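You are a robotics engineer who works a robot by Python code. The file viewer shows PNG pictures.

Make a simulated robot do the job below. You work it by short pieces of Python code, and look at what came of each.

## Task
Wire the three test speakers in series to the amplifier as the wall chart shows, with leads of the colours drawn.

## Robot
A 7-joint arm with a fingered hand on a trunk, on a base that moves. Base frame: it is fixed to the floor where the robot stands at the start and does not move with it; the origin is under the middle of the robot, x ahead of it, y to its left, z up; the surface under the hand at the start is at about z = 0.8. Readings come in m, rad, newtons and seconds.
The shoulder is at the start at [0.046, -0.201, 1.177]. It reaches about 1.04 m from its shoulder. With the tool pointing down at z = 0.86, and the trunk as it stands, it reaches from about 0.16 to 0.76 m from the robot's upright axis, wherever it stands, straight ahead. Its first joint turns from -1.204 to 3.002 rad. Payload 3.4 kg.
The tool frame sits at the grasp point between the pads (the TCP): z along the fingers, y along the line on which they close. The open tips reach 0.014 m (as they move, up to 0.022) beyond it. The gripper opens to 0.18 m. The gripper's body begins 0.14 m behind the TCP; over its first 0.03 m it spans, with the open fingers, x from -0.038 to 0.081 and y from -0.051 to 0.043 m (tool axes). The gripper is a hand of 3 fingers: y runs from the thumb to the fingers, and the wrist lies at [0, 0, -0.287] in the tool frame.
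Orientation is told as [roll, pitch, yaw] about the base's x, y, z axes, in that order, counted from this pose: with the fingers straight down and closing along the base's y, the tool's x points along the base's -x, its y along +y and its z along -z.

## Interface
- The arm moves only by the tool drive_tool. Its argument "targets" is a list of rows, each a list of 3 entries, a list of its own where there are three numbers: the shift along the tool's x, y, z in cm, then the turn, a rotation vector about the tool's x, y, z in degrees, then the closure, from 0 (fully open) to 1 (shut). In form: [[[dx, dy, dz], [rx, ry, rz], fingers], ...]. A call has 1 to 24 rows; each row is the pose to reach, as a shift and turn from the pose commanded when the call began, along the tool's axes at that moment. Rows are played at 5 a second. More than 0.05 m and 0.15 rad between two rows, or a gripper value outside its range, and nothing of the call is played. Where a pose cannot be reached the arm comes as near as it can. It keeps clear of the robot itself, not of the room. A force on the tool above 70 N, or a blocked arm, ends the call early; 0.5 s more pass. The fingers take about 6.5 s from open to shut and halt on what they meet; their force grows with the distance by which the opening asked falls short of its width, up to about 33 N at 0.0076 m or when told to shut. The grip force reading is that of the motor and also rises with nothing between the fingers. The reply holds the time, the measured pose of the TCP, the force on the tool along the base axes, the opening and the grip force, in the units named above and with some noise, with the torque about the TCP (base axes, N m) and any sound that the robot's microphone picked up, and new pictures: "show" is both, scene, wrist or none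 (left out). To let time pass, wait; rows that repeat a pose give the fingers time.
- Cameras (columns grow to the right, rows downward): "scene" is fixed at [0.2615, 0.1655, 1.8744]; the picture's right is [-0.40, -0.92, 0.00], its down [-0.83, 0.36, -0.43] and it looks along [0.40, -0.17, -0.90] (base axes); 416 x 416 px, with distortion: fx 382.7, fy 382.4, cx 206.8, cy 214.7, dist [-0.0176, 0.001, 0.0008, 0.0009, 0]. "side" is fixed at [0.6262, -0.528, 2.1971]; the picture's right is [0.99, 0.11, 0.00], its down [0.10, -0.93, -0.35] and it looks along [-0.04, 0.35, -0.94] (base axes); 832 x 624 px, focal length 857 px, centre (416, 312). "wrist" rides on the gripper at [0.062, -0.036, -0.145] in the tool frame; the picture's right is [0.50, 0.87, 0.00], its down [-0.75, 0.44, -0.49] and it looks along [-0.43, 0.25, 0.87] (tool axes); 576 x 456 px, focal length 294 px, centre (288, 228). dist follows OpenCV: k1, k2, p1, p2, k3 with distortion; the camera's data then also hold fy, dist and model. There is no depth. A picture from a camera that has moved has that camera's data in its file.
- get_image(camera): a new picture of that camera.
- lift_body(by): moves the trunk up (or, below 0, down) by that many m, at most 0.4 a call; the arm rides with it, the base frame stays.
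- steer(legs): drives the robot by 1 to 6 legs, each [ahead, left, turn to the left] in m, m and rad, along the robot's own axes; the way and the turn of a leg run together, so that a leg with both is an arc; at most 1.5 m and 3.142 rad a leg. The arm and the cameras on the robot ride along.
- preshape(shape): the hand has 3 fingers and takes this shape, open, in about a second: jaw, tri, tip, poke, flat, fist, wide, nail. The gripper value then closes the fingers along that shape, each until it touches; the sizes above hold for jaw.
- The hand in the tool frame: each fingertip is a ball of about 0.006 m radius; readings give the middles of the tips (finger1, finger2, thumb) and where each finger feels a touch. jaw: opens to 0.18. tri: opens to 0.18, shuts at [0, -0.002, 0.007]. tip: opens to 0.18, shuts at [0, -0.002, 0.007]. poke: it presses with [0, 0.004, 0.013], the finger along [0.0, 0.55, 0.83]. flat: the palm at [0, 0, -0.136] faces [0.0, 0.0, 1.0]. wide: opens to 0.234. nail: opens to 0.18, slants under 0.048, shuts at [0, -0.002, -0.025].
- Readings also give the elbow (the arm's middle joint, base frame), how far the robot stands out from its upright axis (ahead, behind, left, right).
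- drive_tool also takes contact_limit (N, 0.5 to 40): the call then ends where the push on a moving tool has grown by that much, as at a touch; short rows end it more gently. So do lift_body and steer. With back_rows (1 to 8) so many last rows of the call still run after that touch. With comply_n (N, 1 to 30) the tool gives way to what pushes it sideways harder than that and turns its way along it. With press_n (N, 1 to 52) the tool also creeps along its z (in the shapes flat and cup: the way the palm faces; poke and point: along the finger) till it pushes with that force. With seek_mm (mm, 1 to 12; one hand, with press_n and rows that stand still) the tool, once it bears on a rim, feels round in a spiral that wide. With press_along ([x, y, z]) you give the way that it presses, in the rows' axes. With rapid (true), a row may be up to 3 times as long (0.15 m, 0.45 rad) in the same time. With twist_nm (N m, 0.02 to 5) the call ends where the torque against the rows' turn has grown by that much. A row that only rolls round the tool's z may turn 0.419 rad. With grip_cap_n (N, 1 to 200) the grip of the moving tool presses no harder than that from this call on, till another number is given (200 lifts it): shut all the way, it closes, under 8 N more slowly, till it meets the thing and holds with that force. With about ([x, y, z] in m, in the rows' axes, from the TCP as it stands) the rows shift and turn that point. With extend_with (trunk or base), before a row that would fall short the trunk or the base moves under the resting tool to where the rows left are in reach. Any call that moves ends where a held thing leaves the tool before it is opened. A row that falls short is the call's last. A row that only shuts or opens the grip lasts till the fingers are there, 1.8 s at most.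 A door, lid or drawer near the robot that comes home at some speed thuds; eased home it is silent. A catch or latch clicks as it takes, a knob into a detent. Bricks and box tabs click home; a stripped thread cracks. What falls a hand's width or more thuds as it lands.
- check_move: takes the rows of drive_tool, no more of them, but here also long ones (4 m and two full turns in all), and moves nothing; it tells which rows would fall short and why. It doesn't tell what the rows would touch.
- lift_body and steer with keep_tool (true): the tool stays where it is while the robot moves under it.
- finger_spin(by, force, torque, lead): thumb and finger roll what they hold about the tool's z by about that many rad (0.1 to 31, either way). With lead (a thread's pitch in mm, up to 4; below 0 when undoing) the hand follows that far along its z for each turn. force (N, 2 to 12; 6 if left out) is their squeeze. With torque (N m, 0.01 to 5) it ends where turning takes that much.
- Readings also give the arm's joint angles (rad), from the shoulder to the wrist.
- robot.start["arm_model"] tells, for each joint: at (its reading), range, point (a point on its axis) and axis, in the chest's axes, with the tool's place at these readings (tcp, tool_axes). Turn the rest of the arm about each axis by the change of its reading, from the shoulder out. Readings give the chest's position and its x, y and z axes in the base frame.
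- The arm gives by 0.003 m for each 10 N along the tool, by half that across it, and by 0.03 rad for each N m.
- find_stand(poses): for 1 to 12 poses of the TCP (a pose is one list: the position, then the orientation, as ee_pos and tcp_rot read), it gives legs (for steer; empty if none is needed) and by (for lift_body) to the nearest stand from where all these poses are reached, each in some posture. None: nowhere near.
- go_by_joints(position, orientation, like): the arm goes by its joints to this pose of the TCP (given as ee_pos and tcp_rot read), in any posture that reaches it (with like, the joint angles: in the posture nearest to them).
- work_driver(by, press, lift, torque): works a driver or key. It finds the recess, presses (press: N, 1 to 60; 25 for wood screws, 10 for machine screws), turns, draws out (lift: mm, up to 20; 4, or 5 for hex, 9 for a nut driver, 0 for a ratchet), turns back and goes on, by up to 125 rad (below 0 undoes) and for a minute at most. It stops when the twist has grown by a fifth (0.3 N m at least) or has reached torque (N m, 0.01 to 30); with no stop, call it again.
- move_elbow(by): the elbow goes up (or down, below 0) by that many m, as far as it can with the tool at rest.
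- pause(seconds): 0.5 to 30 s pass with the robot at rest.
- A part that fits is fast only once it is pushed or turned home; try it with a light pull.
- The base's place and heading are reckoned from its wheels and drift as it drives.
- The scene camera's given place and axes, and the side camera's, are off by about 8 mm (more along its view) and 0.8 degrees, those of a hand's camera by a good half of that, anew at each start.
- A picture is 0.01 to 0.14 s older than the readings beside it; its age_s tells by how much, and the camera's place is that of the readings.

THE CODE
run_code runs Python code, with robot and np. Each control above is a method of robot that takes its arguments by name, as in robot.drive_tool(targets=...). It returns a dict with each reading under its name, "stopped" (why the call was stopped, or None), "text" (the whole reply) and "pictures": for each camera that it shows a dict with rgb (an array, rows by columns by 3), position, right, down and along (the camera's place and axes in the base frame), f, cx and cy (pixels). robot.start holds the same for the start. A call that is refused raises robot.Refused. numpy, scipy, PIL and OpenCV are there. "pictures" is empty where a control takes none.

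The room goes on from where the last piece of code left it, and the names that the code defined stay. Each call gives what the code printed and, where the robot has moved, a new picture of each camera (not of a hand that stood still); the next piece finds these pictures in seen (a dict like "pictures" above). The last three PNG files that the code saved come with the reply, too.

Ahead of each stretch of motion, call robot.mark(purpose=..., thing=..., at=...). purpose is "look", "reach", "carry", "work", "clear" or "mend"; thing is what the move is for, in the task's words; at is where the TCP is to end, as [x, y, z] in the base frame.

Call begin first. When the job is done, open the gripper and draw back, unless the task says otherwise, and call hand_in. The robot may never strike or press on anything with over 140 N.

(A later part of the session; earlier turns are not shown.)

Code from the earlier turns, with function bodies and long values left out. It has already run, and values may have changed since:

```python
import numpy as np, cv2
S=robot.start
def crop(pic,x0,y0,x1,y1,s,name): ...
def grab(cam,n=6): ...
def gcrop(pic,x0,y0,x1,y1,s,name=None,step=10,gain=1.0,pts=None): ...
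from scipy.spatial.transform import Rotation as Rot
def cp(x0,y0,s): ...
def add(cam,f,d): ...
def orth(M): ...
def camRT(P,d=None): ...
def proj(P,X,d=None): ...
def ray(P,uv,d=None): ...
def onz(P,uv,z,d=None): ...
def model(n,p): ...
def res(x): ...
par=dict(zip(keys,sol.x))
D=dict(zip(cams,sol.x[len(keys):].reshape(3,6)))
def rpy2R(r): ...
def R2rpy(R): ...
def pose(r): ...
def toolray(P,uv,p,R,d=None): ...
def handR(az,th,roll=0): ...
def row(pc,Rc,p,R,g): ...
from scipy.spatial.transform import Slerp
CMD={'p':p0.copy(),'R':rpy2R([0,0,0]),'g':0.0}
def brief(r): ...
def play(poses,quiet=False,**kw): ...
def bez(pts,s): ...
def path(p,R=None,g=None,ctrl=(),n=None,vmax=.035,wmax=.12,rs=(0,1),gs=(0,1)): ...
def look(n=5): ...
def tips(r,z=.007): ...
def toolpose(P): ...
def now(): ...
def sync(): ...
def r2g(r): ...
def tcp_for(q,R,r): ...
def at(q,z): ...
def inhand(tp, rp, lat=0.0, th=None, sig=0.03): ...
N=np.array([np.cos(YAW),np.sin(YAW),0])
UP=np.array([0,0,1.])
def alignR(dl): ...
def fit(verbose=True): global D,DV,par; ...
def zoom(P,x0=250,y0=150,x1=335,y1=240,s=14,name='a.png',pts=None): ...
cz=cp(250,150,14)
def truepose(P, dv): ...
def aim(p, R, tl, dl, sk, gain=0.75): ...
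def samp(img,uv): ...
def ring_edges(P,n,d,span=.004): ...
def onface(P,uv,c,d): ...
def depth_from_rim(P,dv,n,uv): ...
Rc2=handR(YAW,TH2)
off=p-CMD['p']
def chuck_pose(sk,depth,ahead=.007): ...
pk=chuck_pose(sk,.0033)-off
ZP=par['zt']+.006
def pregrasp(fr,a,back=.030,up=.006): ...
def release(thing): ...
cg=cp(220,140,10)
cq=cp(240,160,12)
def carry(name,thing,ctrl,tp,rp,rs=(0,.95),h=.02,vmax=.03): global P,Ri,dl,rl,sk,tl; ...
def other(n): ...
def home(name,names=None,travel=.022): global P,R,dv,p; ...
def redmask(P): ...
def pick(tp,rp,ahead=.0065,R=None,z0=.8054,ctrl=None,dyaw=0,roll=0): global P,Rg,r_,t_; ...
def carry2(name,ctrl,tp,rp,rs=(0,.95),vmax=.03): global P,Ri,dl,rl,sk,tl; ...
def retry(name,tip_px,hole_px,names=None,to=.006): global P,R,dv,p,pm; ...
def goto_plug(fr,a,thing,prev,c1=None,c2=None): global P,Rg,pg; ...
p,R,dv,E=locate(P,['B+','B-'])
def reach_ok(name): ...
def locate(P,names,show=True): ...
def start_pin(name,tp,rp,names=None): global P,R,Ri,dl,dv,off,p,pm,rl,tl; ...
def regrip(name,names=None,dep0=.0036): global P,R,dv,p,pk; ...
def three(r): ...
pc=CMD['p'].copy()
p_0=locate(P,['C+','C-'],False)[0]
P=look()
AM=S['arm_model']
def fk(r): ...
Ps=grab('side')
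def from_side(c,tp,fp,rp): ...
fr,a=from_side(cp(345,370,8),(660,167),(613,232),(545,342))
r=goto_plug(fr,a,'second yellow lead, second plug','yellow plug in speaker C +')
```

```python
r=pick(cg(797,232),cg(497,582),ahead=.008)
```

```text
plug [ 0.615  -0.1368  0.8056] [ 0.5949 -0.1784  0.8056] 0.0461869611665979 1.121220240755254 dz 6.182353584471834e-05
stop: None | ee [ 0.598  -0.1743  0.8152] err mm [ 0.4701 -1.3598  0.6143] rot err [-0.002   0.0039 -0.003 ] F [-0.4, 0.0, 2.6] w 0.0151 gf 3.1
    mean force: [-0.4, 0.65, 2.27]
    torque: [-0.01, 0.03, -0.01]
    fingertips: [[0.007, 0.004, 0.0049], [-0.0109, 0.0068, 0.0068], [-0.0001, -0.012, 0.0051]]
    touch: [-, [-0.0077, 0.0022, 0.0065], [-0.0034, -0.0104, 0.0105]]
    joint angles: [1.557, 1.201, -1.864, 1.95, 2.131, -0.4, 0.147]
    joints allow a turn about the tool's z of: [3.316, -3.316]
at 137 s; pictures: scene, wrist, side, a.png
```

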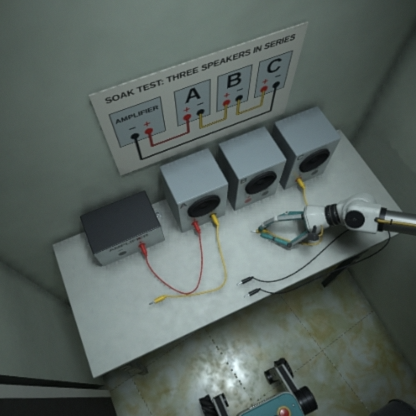

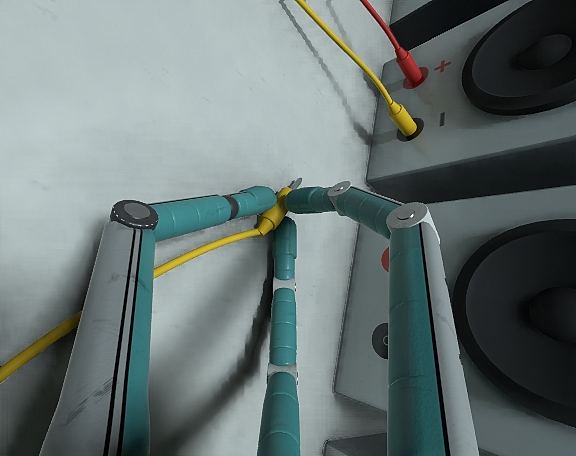

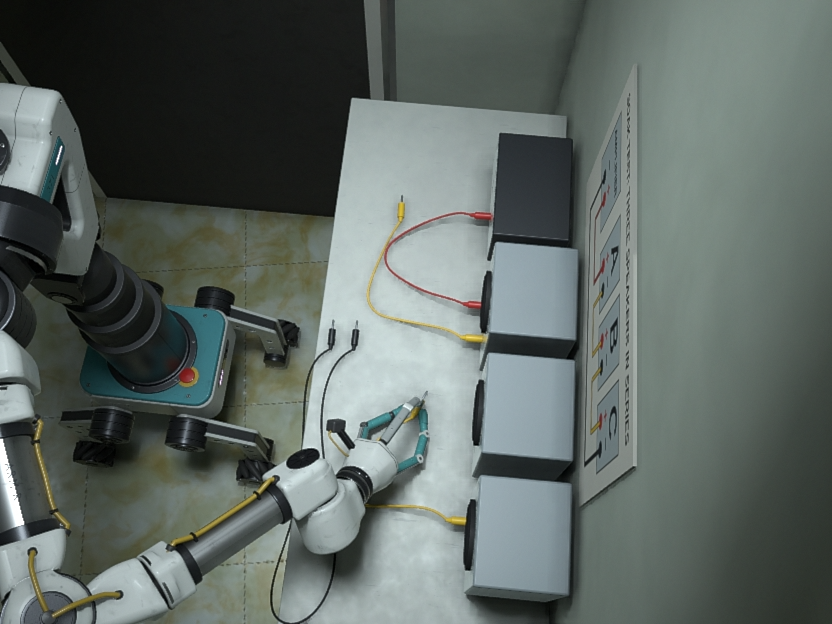

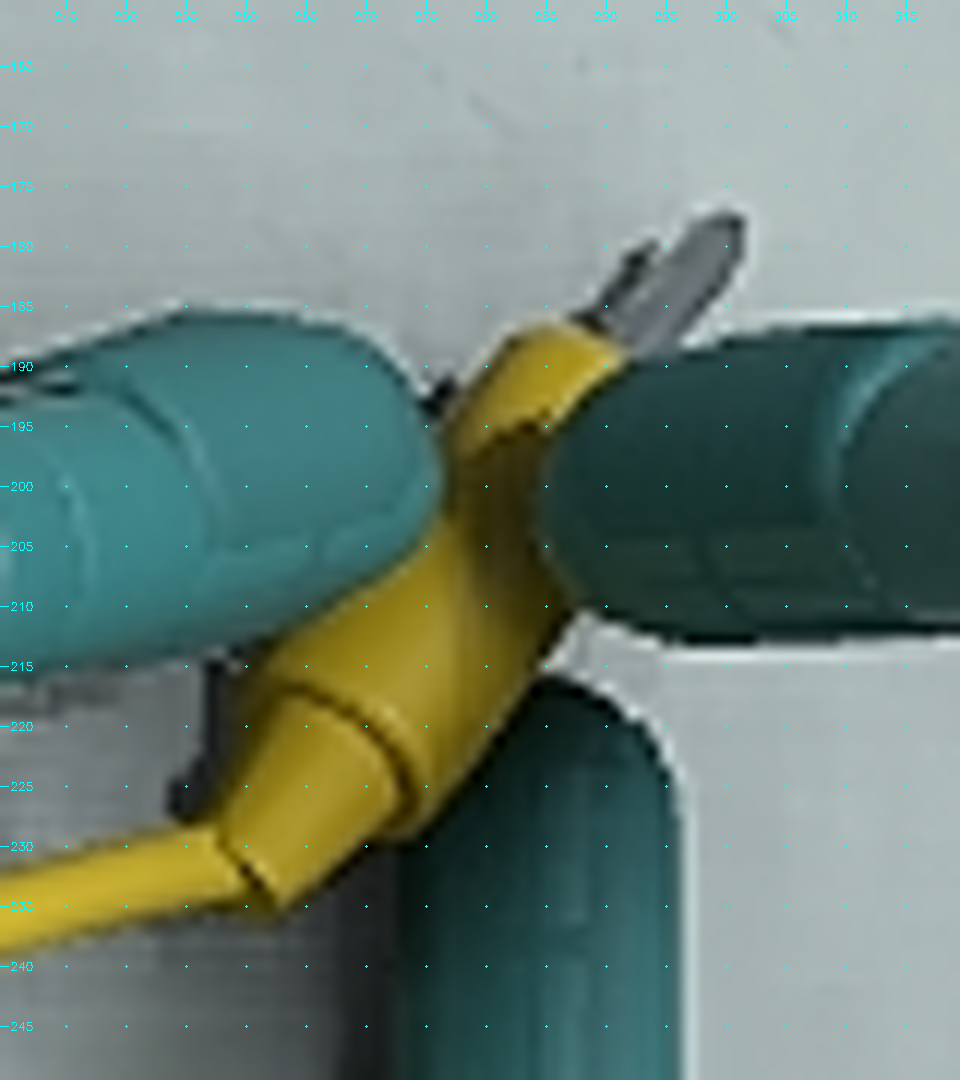

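```python
OFF=np.array([-.002,0,-.0005])
if reach_ok('B-'):
    r=carry('B-','second yellow lead, second plug, to speaker B -',[[.65,-.19,.865]],cq(740,215),cq(328,760),rs=(.03,.97),vmax=.0075)
```

```text
every row is in reach
in hand: from rear 10.2 lat -0.0 up 1.0 mm, yaw 2.2 pitch -0.2 deg [ 0.1  0.3 -0.1 -0.3 -0.1  1.3 -0.   0.5]
rows 18
stop: None | ee [ 0.6497 -0.2308  0.8473] err mm [-1.1569 -0.6626  1.0357] rot err [-0.0013 -0.0018 -0.0039] F [0.3, 0.1, 0.2] w 0.0138 gf 2.4
    torque: [0.01, 0.01, 0.0]
    fingertips: [[0.007, 0.004, 0.0049], [-0.0107, 0.0071, 0.0073], [-0.0003, -0.0118, 0.007]]
    touch: [-, [-0.0085, 0.0038, 0.0068], [-0.0032, -0.0078, 0.0084]]
    joint angles: [1.014, 1.073, -1.508, 2.196, 0.017, -1.145, 2.59]
    joints allow a turn about the tool's z of: [2.269, -6.109]
at 142 s; pictures: scene, wrist, side, a.png
```

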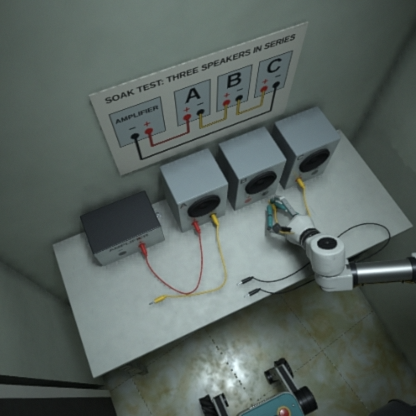

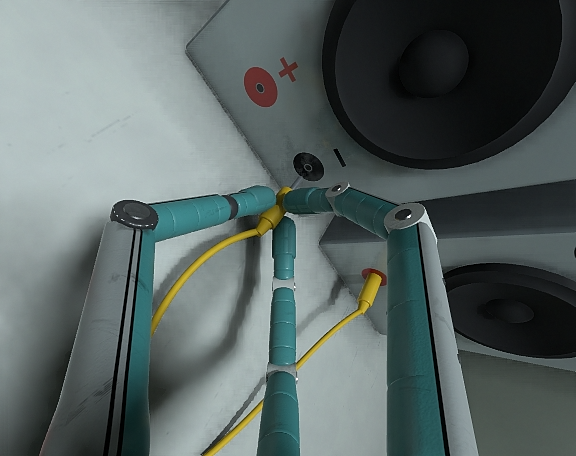

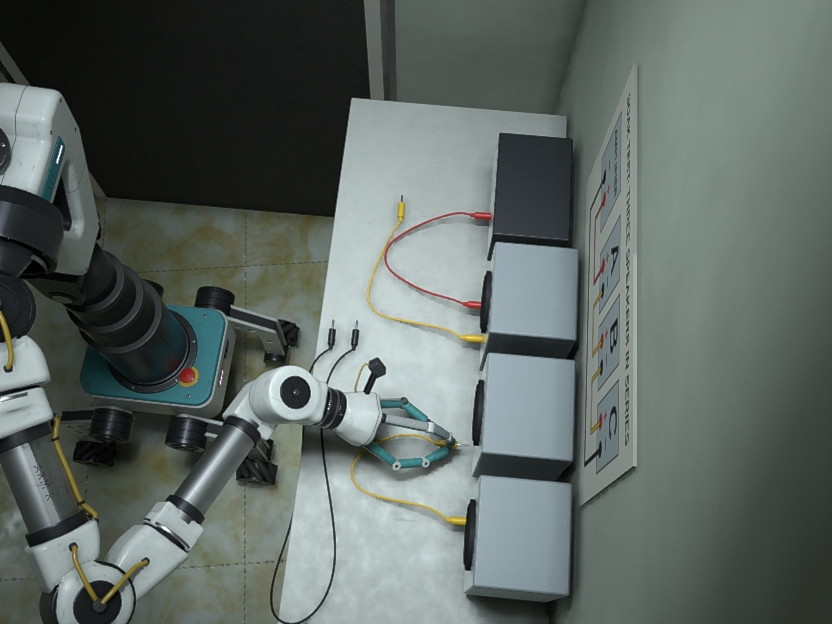

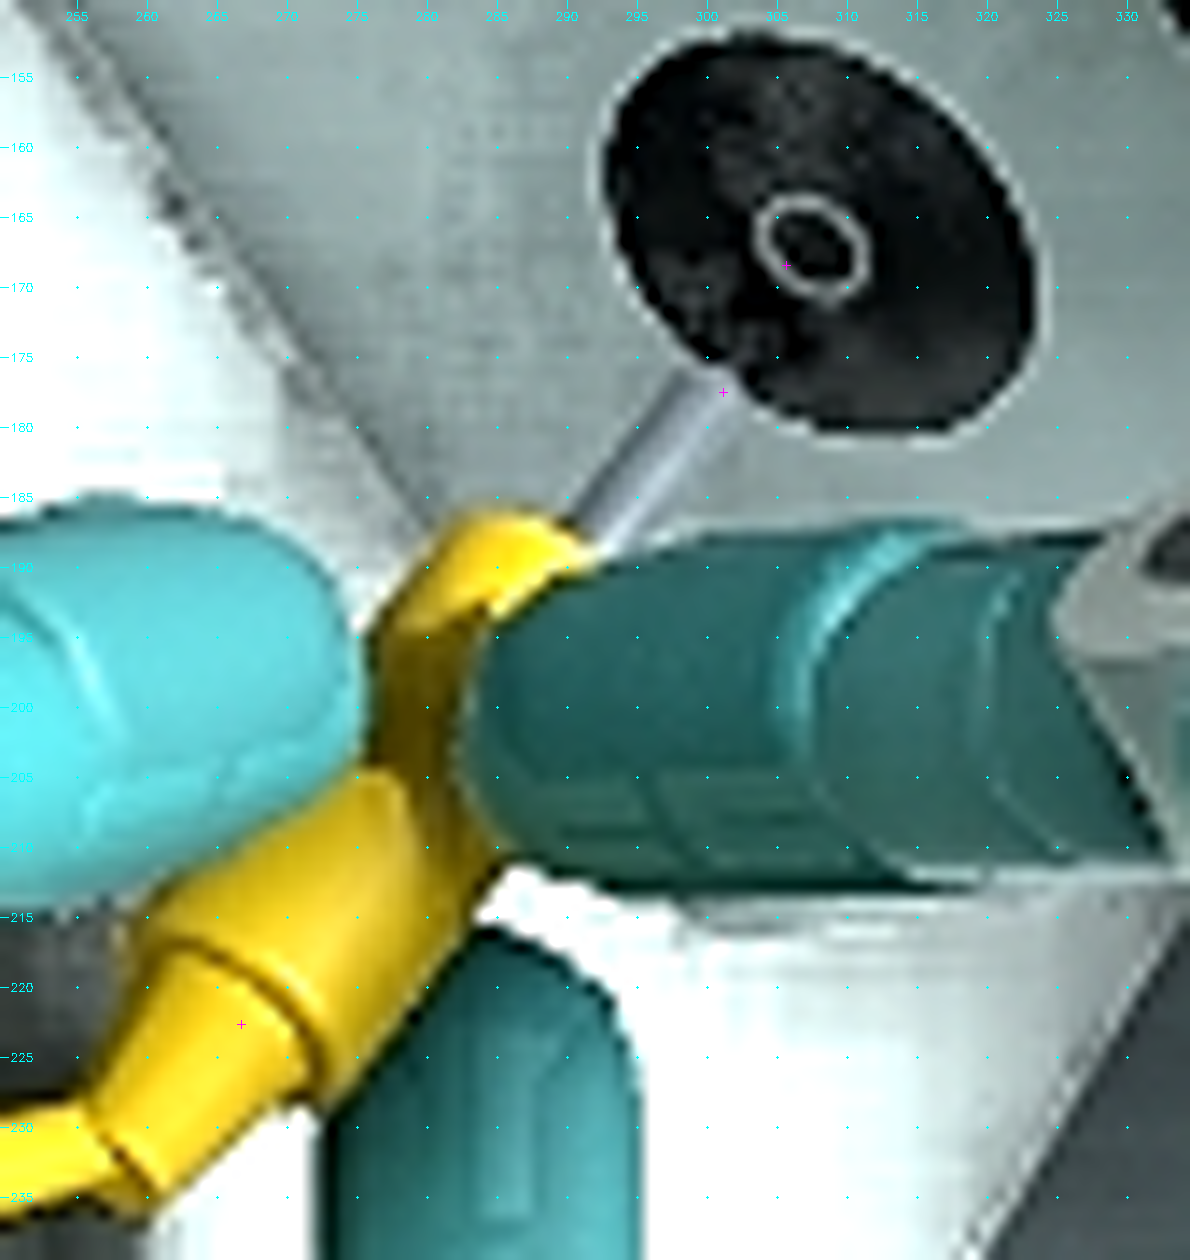

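```python
r=start_pin('B-',cz(728,371),cz(226,1020))
```

```text
in hand: from rear 9.6 lat 0.1 up -0.1 mm, yaw 3.0 pitch 2.2 deg [ 0.   0.5  0.1 -0.4  0.3  1.7  0.6 -0.1]
rings {'B-': 69, 'B+': 72} dv mm [-1.5837  1.1881 -0.9629] dr 0.06 res 0.25 tool-cmd mm [-2.0563 -0.5579 -0.1004]
hole - tip mm [11.4571  0.8288  0.2806] dir [0.6482 2.4   ]
rings {'B-': 48, 'B+': 72} dv mm [-1.1426  0.6223 -1.0301] dr 0.08 res 0.23 tool-cmd mm [-1.5197 -1.3184 -1.0522]
at mouth: hole - tip mm [3.4841 0.532  0.9738]
stop: None | ee [ 0.6667 -0.2301  0.8481] err mm [-0.9343 -1.8453 -0.223 ] rot err [-0.0004  0.0013  0.0007] F [-1.5, -0.4, -0.1] w 0.0139 gf 3.1
    torque: [0.0, 0.04, -0.02]
    fingertips: [[0.007, 0.004, 0.0049], [-0.0107, 0.0071, 0.0073], [-0.0003, -0.0118, 0.007]]
    touch: [-, [-0.0093, 0.0031, 0.0068], [-0.0037, -0.0082, 0.0068]]
    joint angles: [1.042, 1.044, -1.491, 2.157, 0.089, -1.14, 2.55]
    joints allow a turn about the tool's z of: [2.269, -6.109]
rings {'B-': 37, 'B+': 72} dv mm [-1.7109  0.1272 -0.995 ] dr 0.07 res 0.18 tool-cmd mm [-2.9974 -0.2291 -0.5596]
travel past mouth 0.00424228051754422
at 145 s; pictures: scene, wrist, side, b.png, a.png
```

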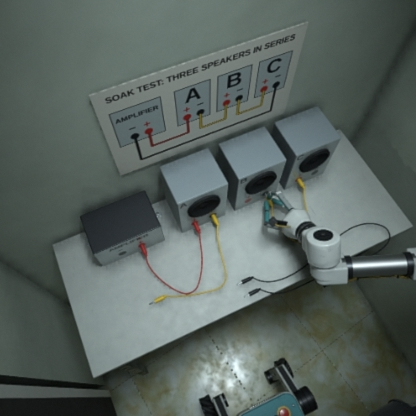

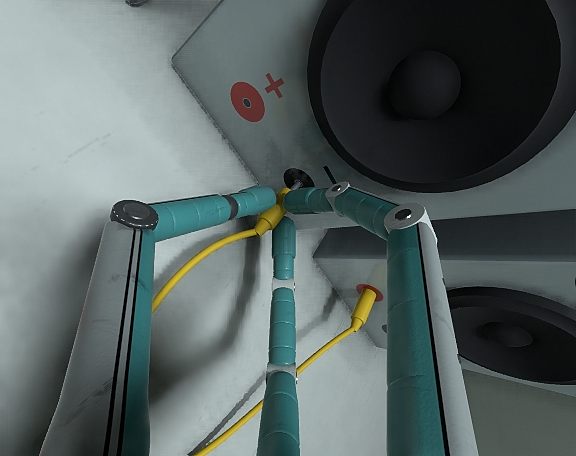

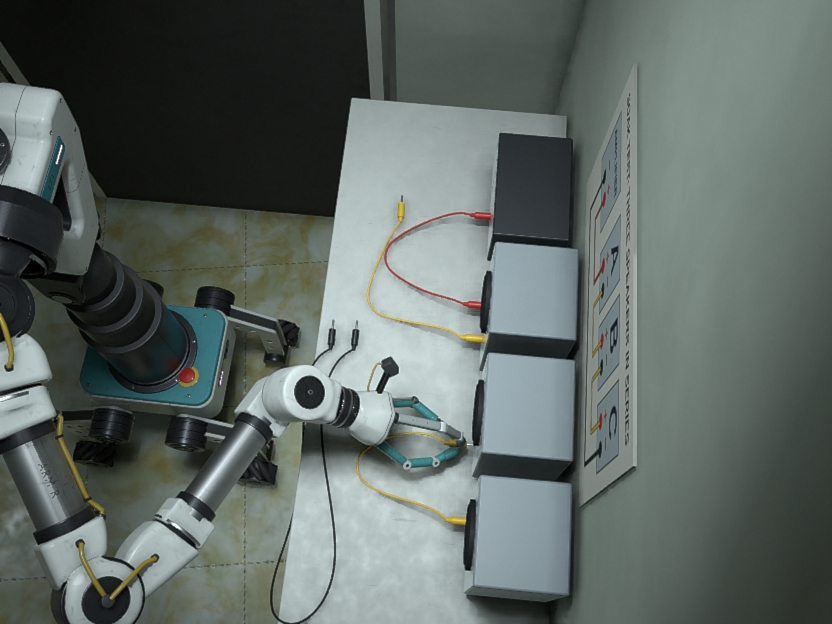

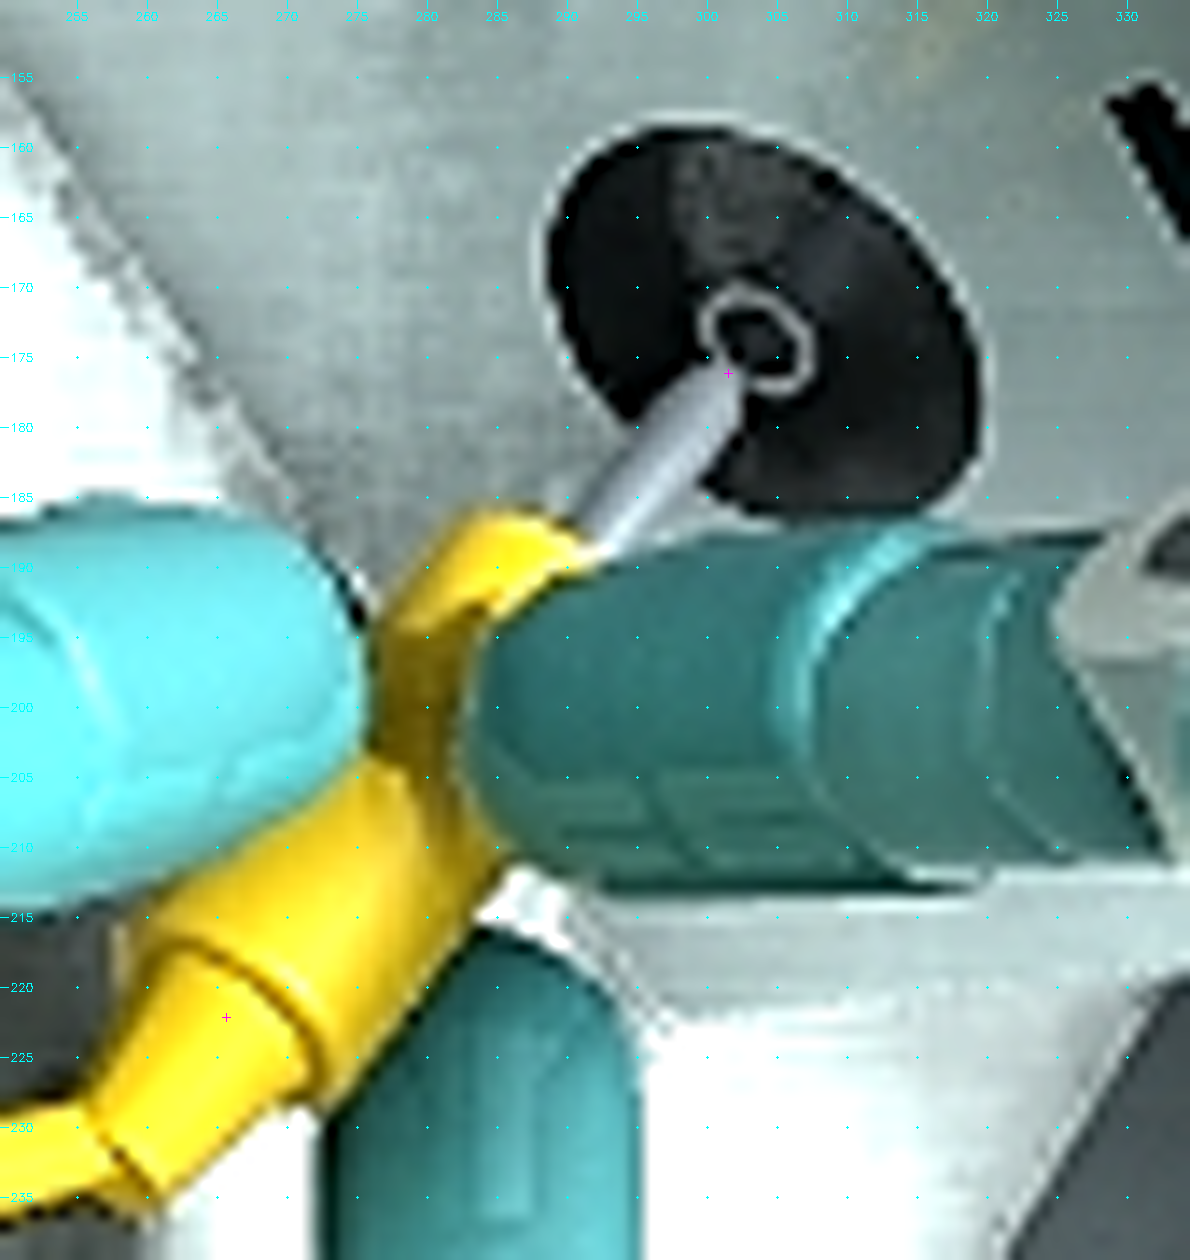

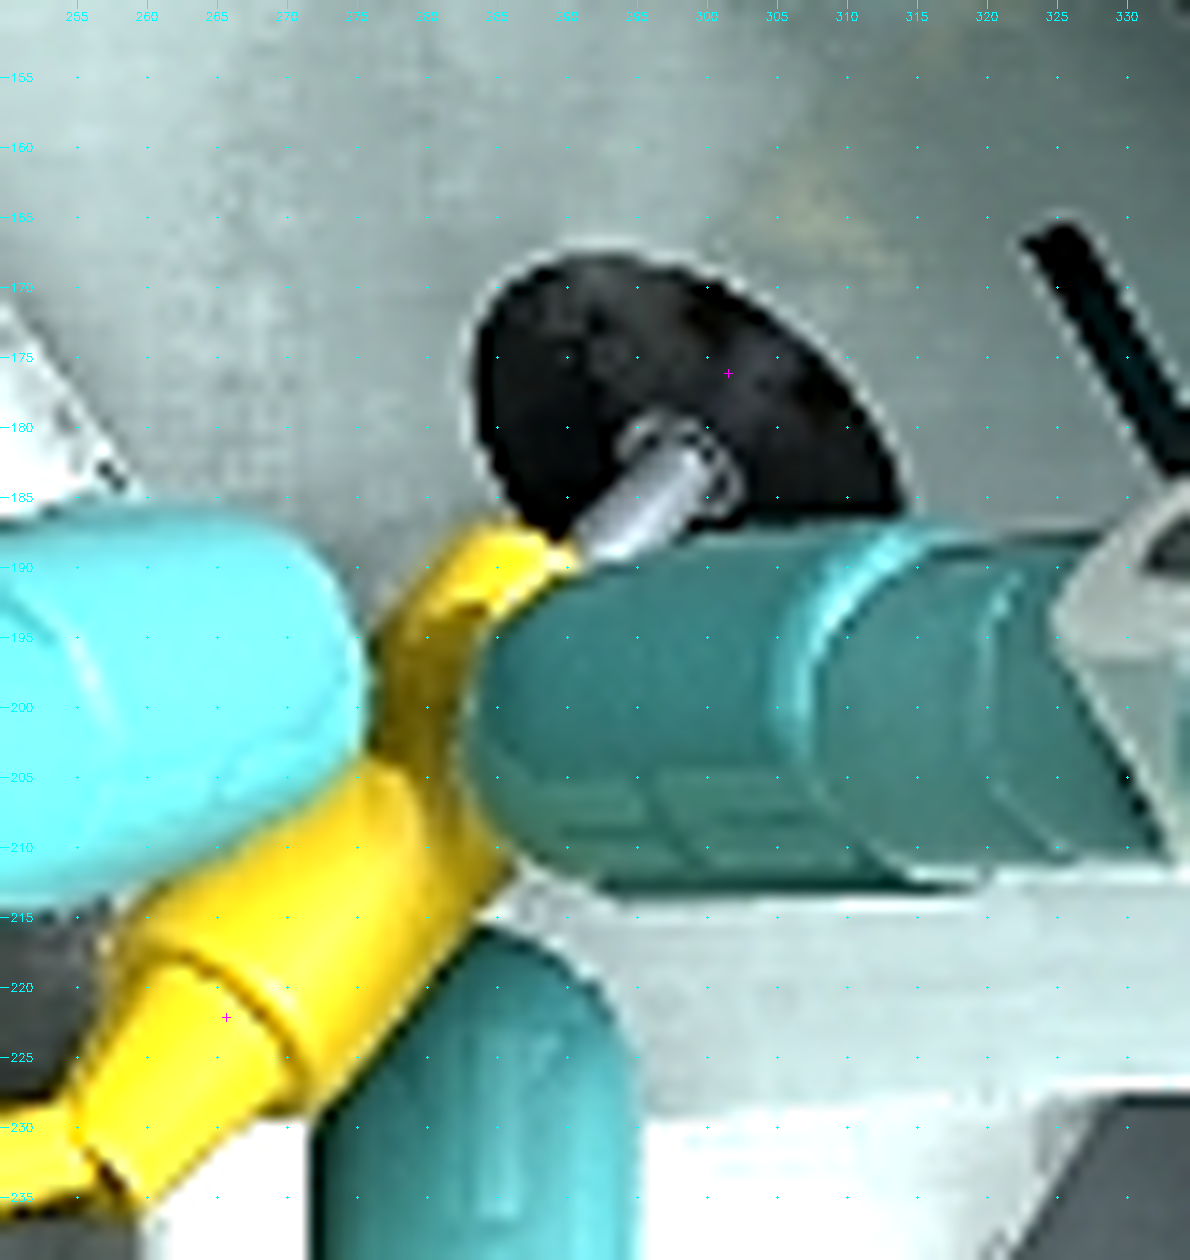

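```python
def home(name,names=None,travel=.0215):
    global P,p,R,dv
    names=names or [name,other(name)]; p_0=p.copy()
    robot.mark(purpose='work',thing='plug home in socket '+name.replace('M','amplifier '),at=(pk+.014*N).tolist())
    ss=np.r_[.001,np.linspace(.003,travel-.002,9),travel-.001,travel]
    r=play([(pk+s*N,Rc2,1.0) for s in ss],contact_limit=18)
    P=look(); p,R,dv,E=locate(P,names); s=(p-p_0)@N; print('travel',s)
    F=-np.array(r['contact_force'])@N
    if r['stopped']: CMD['p']=pk+(s+F*.00025)*N
    if 'snap' in r['text']:
        pc=CMD['p'].copy(); e=pk+(s-.003)*N
        r=play([(pc+k*(e-pc),Rc2,1.0) for k in (.35,.7,.9,1,1)])
        P=look(); p2,R,dv,E=locate(P,names); print('moved in pull',(p2-p)@N)
    zoom(P,240,150,335,250,10,'b.png')
    return r
r=regrip('B-')
if three(r): r=home('B-')
Ps=grab('side'); gcrop(Ps,290,180,490,400,5,'a.png',step=10)
```

```text
stop: None | ee [ 0.6599 -0.2322  0.8431] err mm [ 0.3741 -2.8816  1.088 ] rot err [ 0.0003 -0.0037 -0.0004] F [0.5, 0.1, 1.2] w 0.0126 gf 10.3
    mean force: [0.84, 0.11, 0.53]
    torque: [-0.04, -0.04, 0.01]
    fingertips: [[0.0085, 0.0054, 0.006], [-0.0093, 0.006, 0.0065], [-0.0001, -0.0115, 0.0049]]
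    touch: [[0.0046, 0.0028, 0.0076], [-0.0061, 0.0032, 0.0065], [-0.0012, -0.0063, 0.0061]]
    joint angles: [0.902, 1.084, -1.513, 2.096, -0.346, -1.014, 2.761]
    joints allow a turn about the tool's z of: [2.269, -6.283]
rings {'B-': 39, 'B+': 72} dv mm [-1.2523  2.0015 -1.5632] dr 0.1 res 0.14 tool-cmd mm [-2.0214 -1.0469 -0.5743]
stop: None | ee [ 0.6754 -0.2306  0.8428] err mm [-5.6223 -1.6716  0.788 ] rot err [ 0.0026 -0.0038  0.0012] F [-14.4, -2.2, 3.7] w 0.0133 gf 15.0
    torque: [0.0, -0.05, -0.05]
    fingertips: [[0.0071, 0.005, 0.0049], [-0.0091, 0.0051, 0.0059], [-0.0001, -0.0115, 0.0049]]
    touch: [[0.0048, 0.0031, 0.0096], [-0.0077, 0.0013, 0.0066], [-0.0013, -0.0076, 0.0056]]
    joint angles: [0.916, 1.056, -1.497, 2.054, -0.314, -0.993, 2.74]
    joints allow a turn about the tool's z of: [2.269, -6.283]
    heard: snap
rings {'B-': 18, 'B+': 72} dv mm [-0.9457  1.0857 -1.4049] dr 0.1 res 0.15 tool-cmd mm [-8.4724 -0.0408  0.7067]
travel 0.015068319796436393
stop: None | ee [ 0.673  -0.2304  0.8433] err mm [ 1.4078 -1.3005  1.288 ] rot err [ 0.0028 -0.0054  0.0026] F [-1.0, 0.2, 2.8] w 0.0126 gf 14.9
    torque: [0.03, -0.05, 0.03]
    fingertips: [[0.008, 0.0057, 0.0058], [-0.0085, 0.006, 0.0061], [-0.0001, -0.0105, 0.0058]]
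    touch: [[0.0051, 0.004, 0.0092], [-0.0057, 0.0031, 0.0055], [-0.0009, -0.0067, 0.0053]]
    joint angles: [0.908, 1.061, -1.494, 2.063, -0.325, -0.997, 2.745]
    joints allow a turn about the tool's z of: [2.269, -6.283]
rings {'B-': 24, 'B+': 72} dv mm [-1.7698  0.8416 -2.2555] dr 0.09 res 0.13 tool-cmd mm [-0.7544  0.0795  0.2022]
moved in pull -0.0017127048831886676
at 153 s; pictures: scene, wrist, side, c.png, b.png, a.png
```

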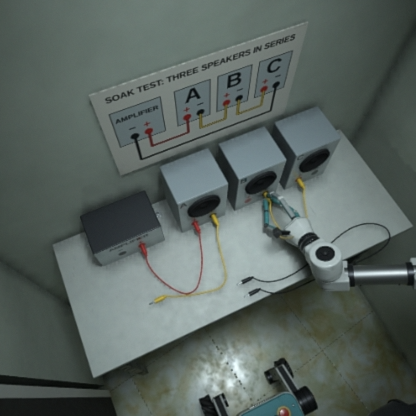

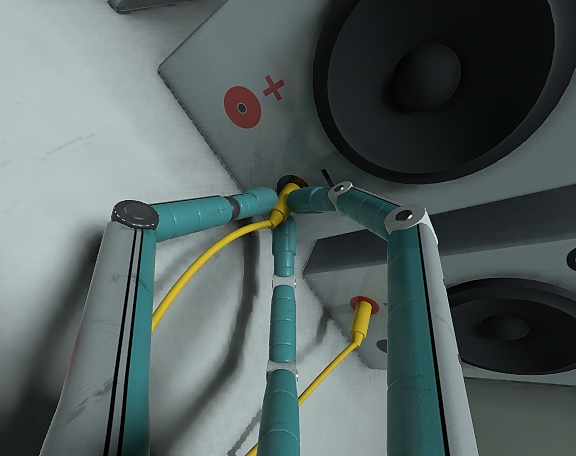

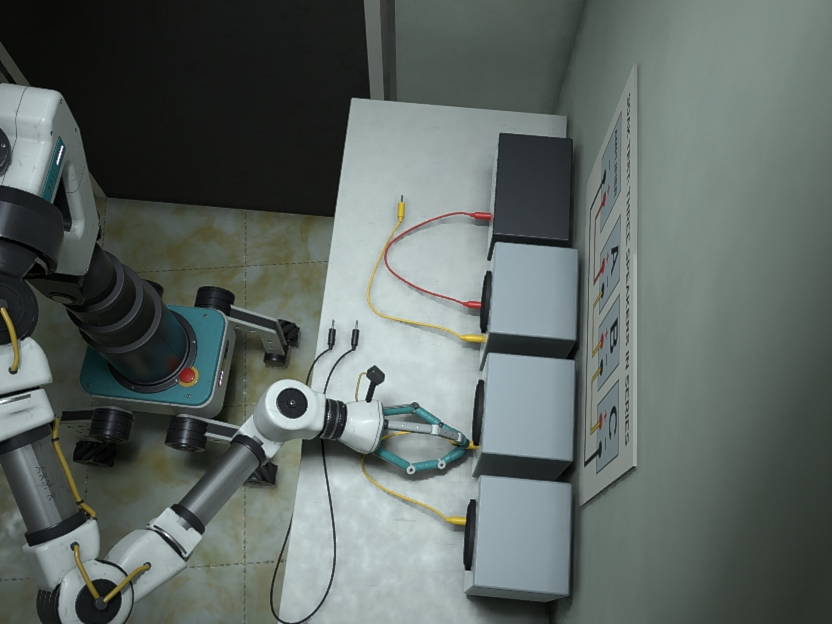

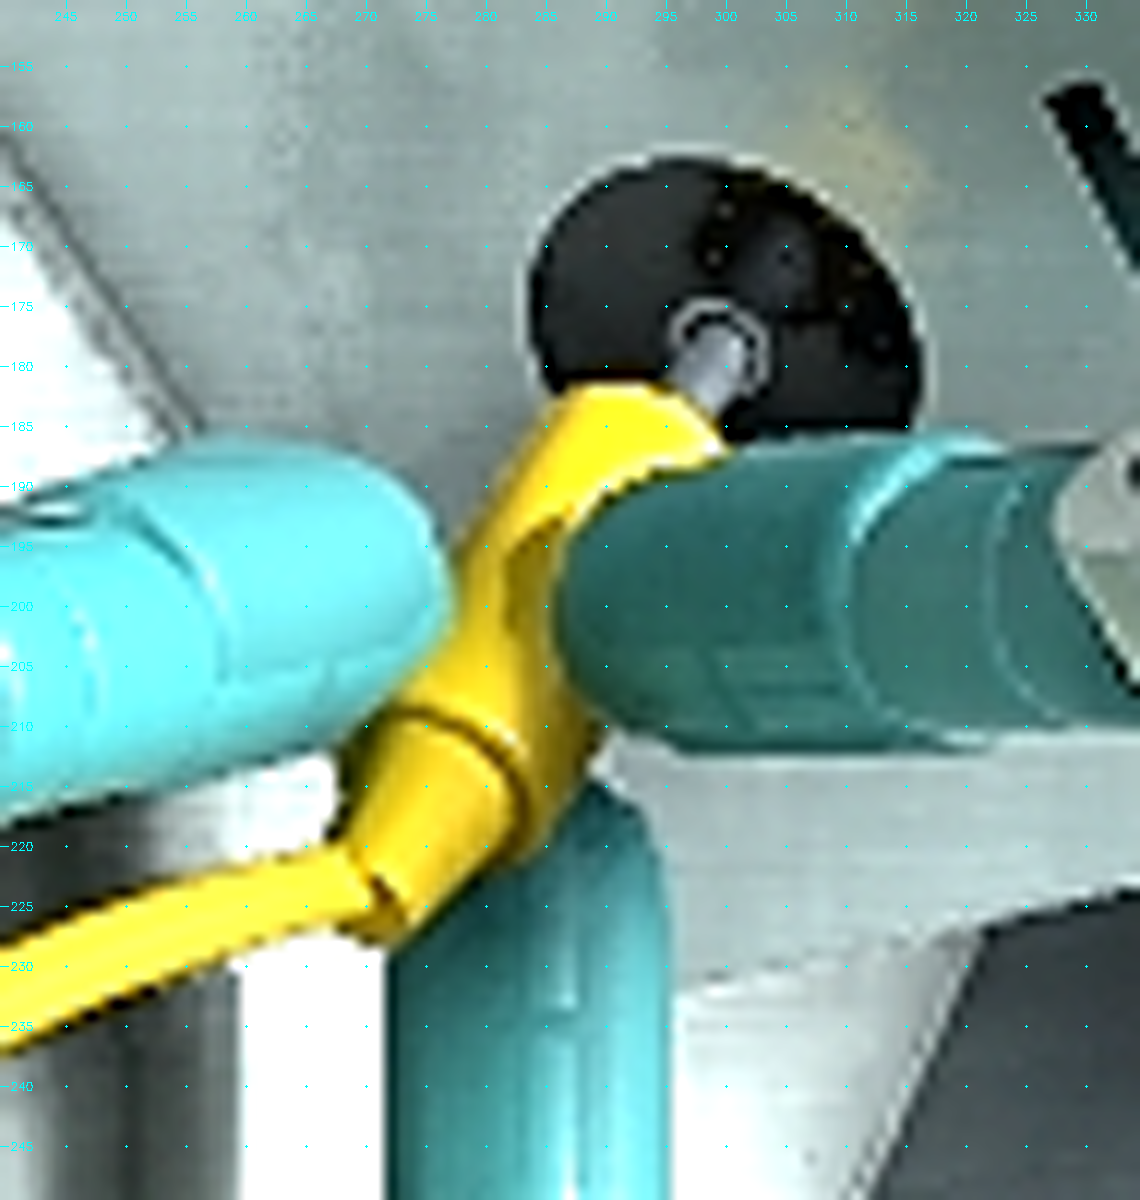

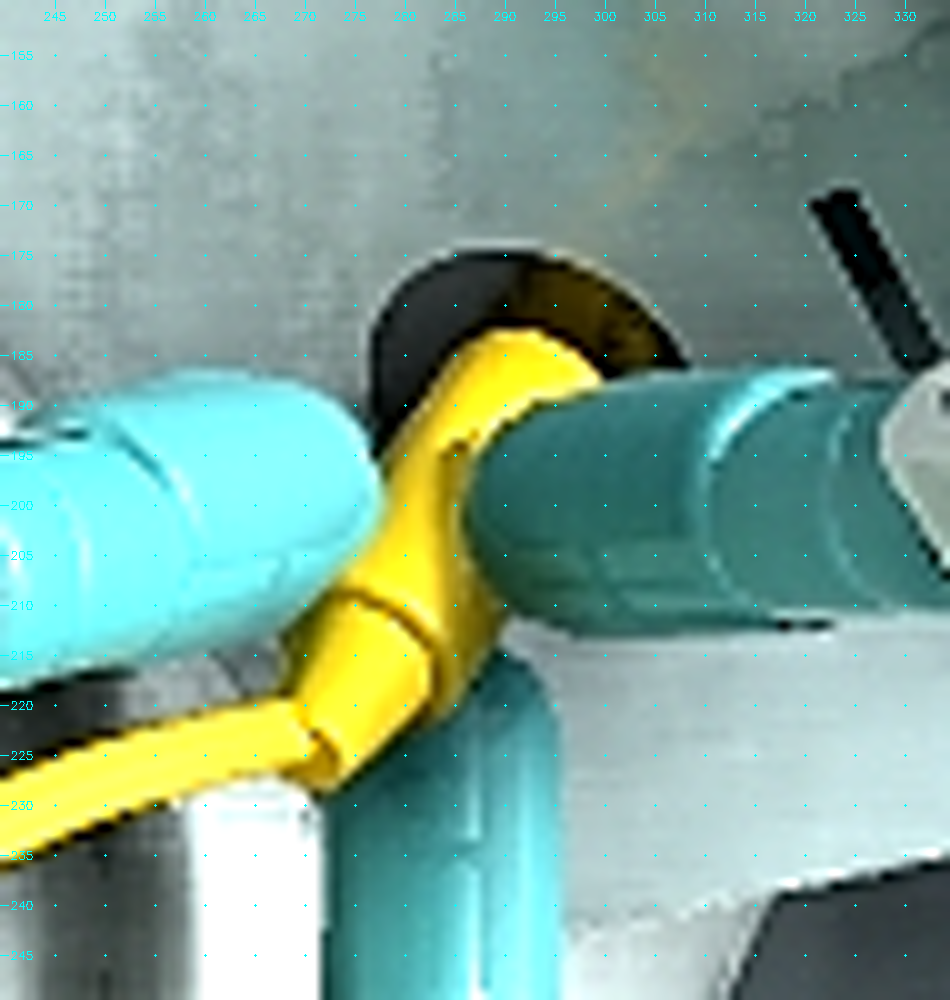

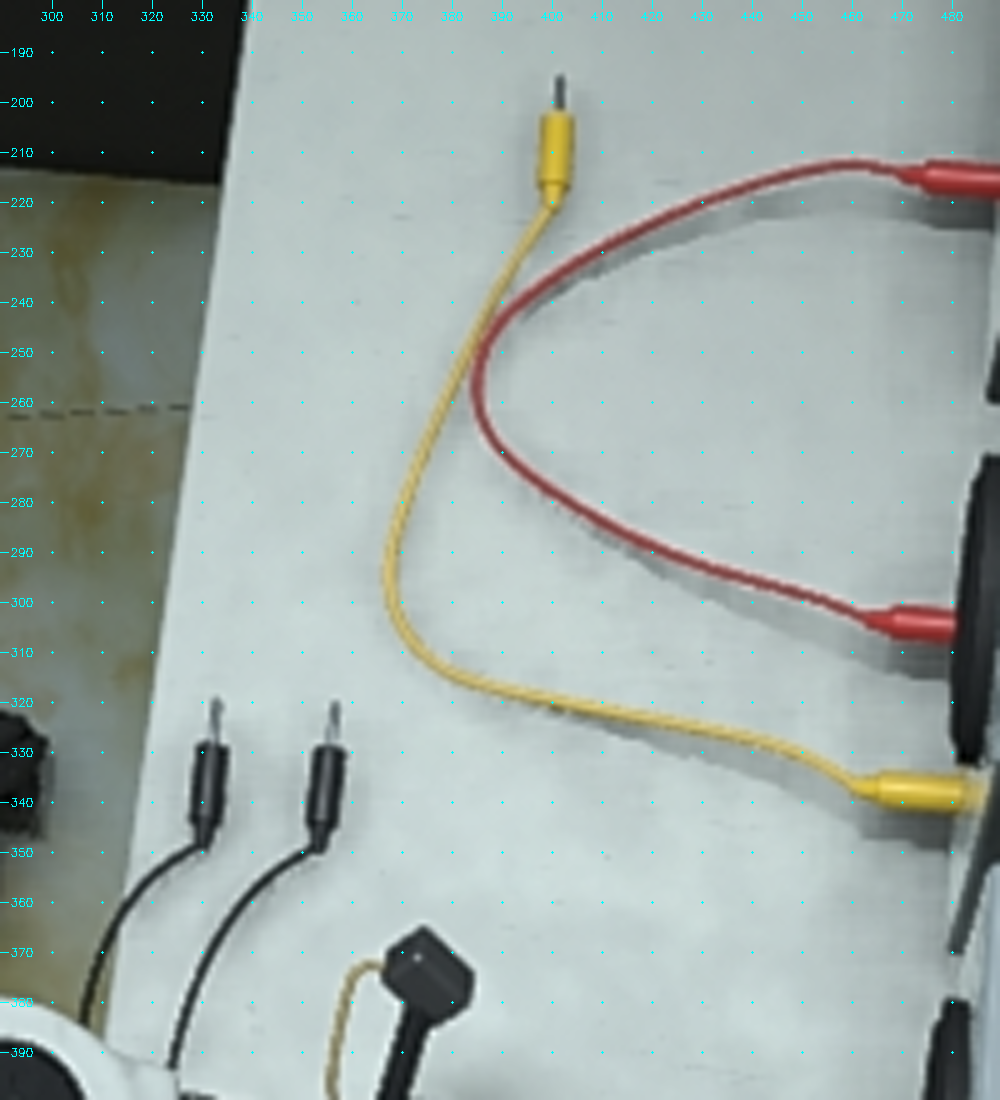

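```python
pc=CMD['p'].copy(); p_0=locate(P,['B-','B+'],False)[0]
r=play([(pc-k*.0018*N,Rc2,1.0) for k in (.6,1)])
P=look(); mv=(locate(P,['B-','B+'])[0]-p_0)@N; print('moved',mv)
fr,a=from_side(cp(290,180,5),(560,74),(558,110),(554,185))
if r['contact_force'][0]>1.5 and mv>-.0013:
    OFF=np.array([-.001,-.001,0])
    r=goto_plug(fr,a,'first yellow lead, second plug','yellow plug in speaker B -',c1=CMD['p']+[-.08,0,.08],c2=[.53,.10,.90])
```

```text
stop: None | ee [ 0.6723 -0.2308  0.8441] err mm [ 2.5075 -1.6679  2.088 ] rot err [ 0.0028 -0.0054  0.0026] F [4.1, -0.1, 2.4] w 0.0121 gf 15.4
    torque: [-0.03, -0.06, -0.01]
    fingertips: [[0.008, 0.0057, 0.0058], [-0.0085, 0.006, 0.0061], [-0.0001, -0.0105, 0.0058]]
    touch: [[0.0045, 0.0043, 0.0084], [-0.0064, 0.0042, 0.0053], [-0.0009, -0.0071, 0.0045]]
    joint angles: [0.906, 1.065, -1.492, 2.066, -0.326, -0.998, 2.745]
    joints allow a turn about the tool's z of: [2.269, -6.283]
rings {'B-': 24, 'B+': 72} dv mm [-1.8098  0.8786 -2.2272] dr 0.08 res 0.11 tool-cmd mm [ 0.48   -0.3889  0.2365]
moved -0.0005743770868020374
[0.53   0.2074 0.8056] 0.045157023401371885 1.637260219065582
stop: None | ee [ 0.6564 -0.2308  0.8568] err mm [ 0.6052 -1.4139  0.788 ] rot err [ 0.0026 -0.0038  0.0022] F [-0.1, -0.3, -0.7] w 0.0266 gf 0.0
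    torque: [-0.04, -0.02, 0.02]
    fingertips: [[0.0171, 0.01, 0.0069], [-0.0172, 0.0105, 0.0084], [-0.0008, -0.019, 0.0068]]
    joint angles: [0.927, 1.1, -1.517, 2.135, -0.316, -1.033, 2.744]
    joints allow a turn about the tool's z of: [2.269, -6.283]
20
stop: None | ee [0.5347 0.1565 0.8373] err mm [ 0.4003 -2.7072  1.0862] rot err [ 0.0028 -0.002  -0.0018] F [-0.7, 0.2, 0.9] w 0.0264 gf 0.0
    torque: [0.0, 0.02, 0.0]
    fingertips: [[0.0171, 0.01, 0.0069], [-0.0172, 0.0105, 0.0084], [-0.0008, -0.019, 0.0068]]
    joint angles: [1.881, 0.377, -2.48, 1.824, 0.738, 0.321, 1.703]
    joints allow a turn about the tool's z of: [1.396, -6.109]
at 159 s; pictures: scene, wrist, side, a.png
```

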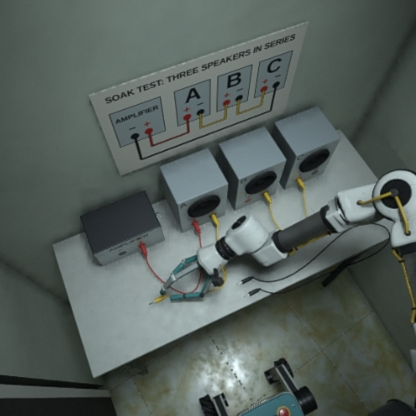

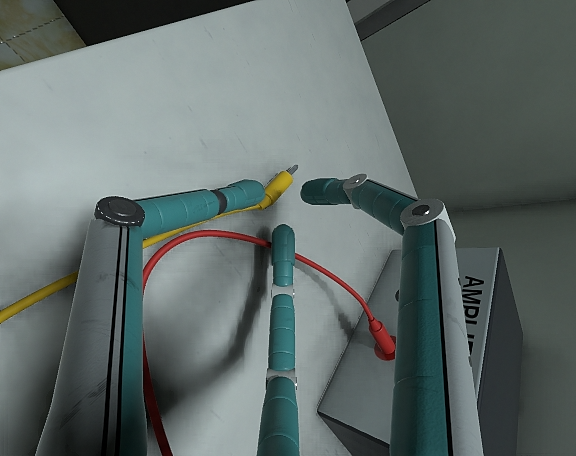

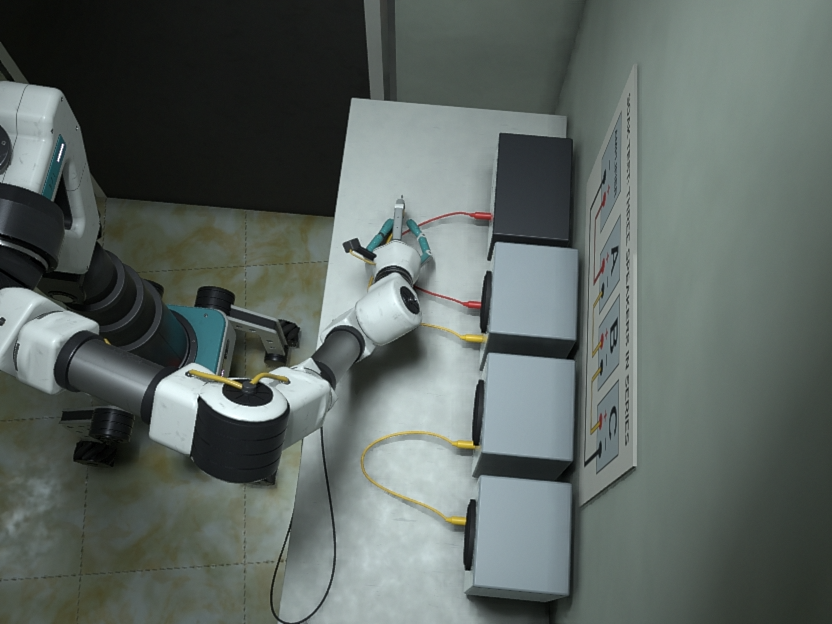

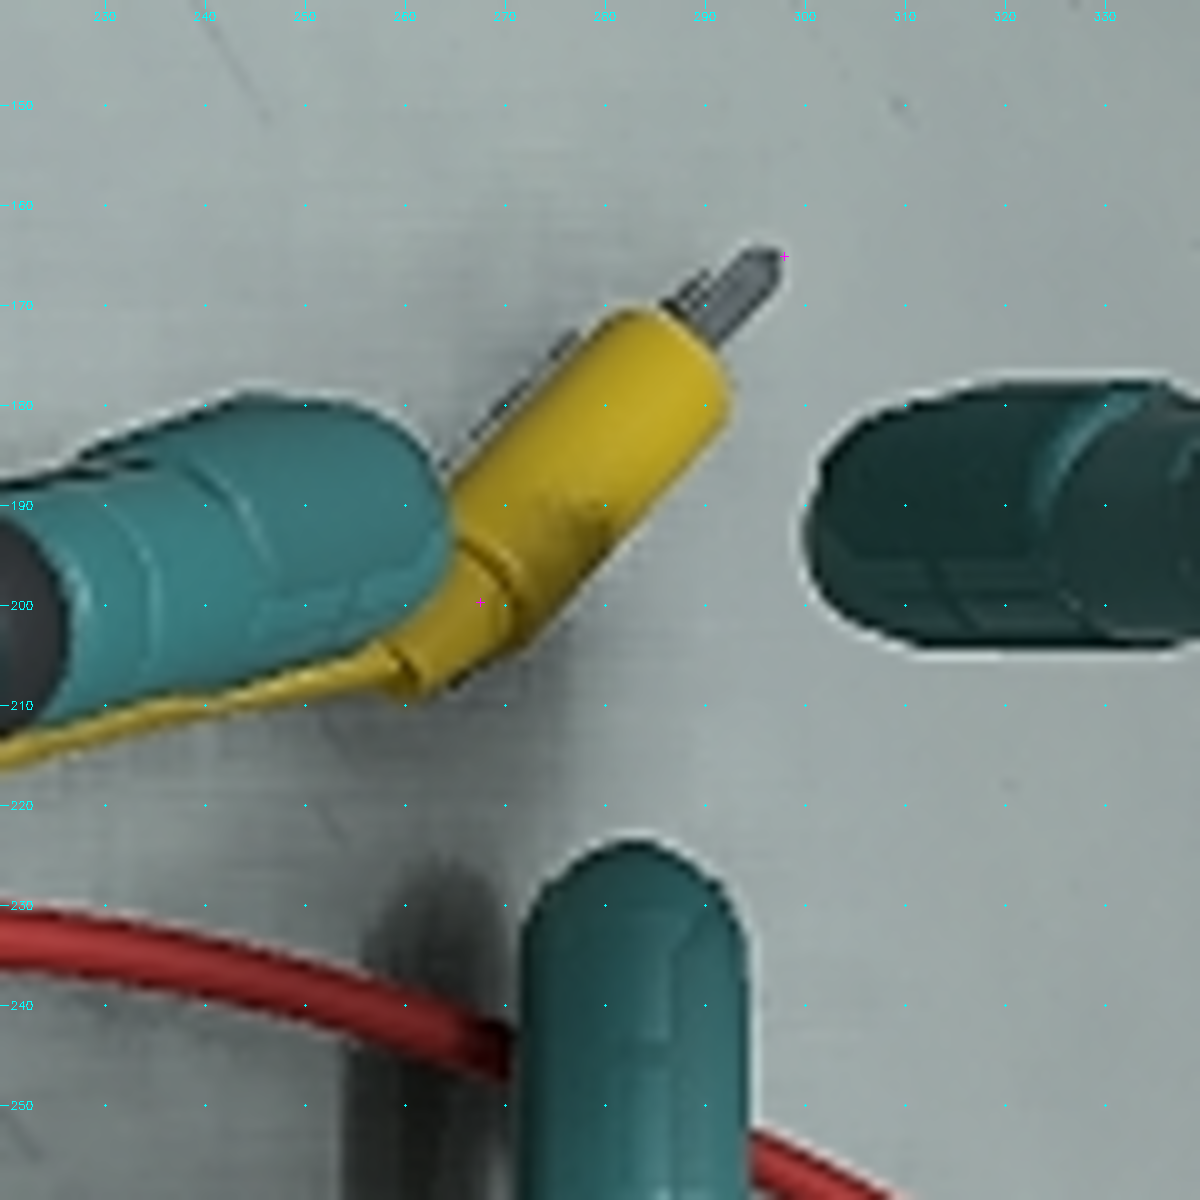

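```python
r=pick(cg(777,250),cg(468,598),ahead=.009)
```

```text
plug [0.5299 0.2255 0.8056] [0.5329 0.1793 0.8056] 0.04622277971899153 1.6352474788935254 dz 0.00037414045283507
stop: None | ee [0.5331 0.185  0.8157] err mm [ 0.6622 -1.3832  1.2704] rot err [ 0.0051 -0.0026  0.0011] F [-1.4, -0.8, 3.9] w 0.015 gf 3.2
    mean force: [-1.37, -0.18, 4.0]
    torque: [0.02, 0.03, -0.02]
    fingertips: [[0.0075, 0.0034, 0.0062], [-0.0092, 0.0069, 0.0066], [0.0004, -0.0119, 0.0057]]
    touch: [-, [-0.0083, 0.0032, 0.0071], [-0.0035, -0.0107, 0.0111]]
    joint angles: [1.803, 0.328, -2.429, 1.772, 0.752, 0.281, 1.684]
    joints allow a turn about the tool's z of: [1.571, -6.109]
at 162 s; pictures: scene, wrist, side, a.png
```

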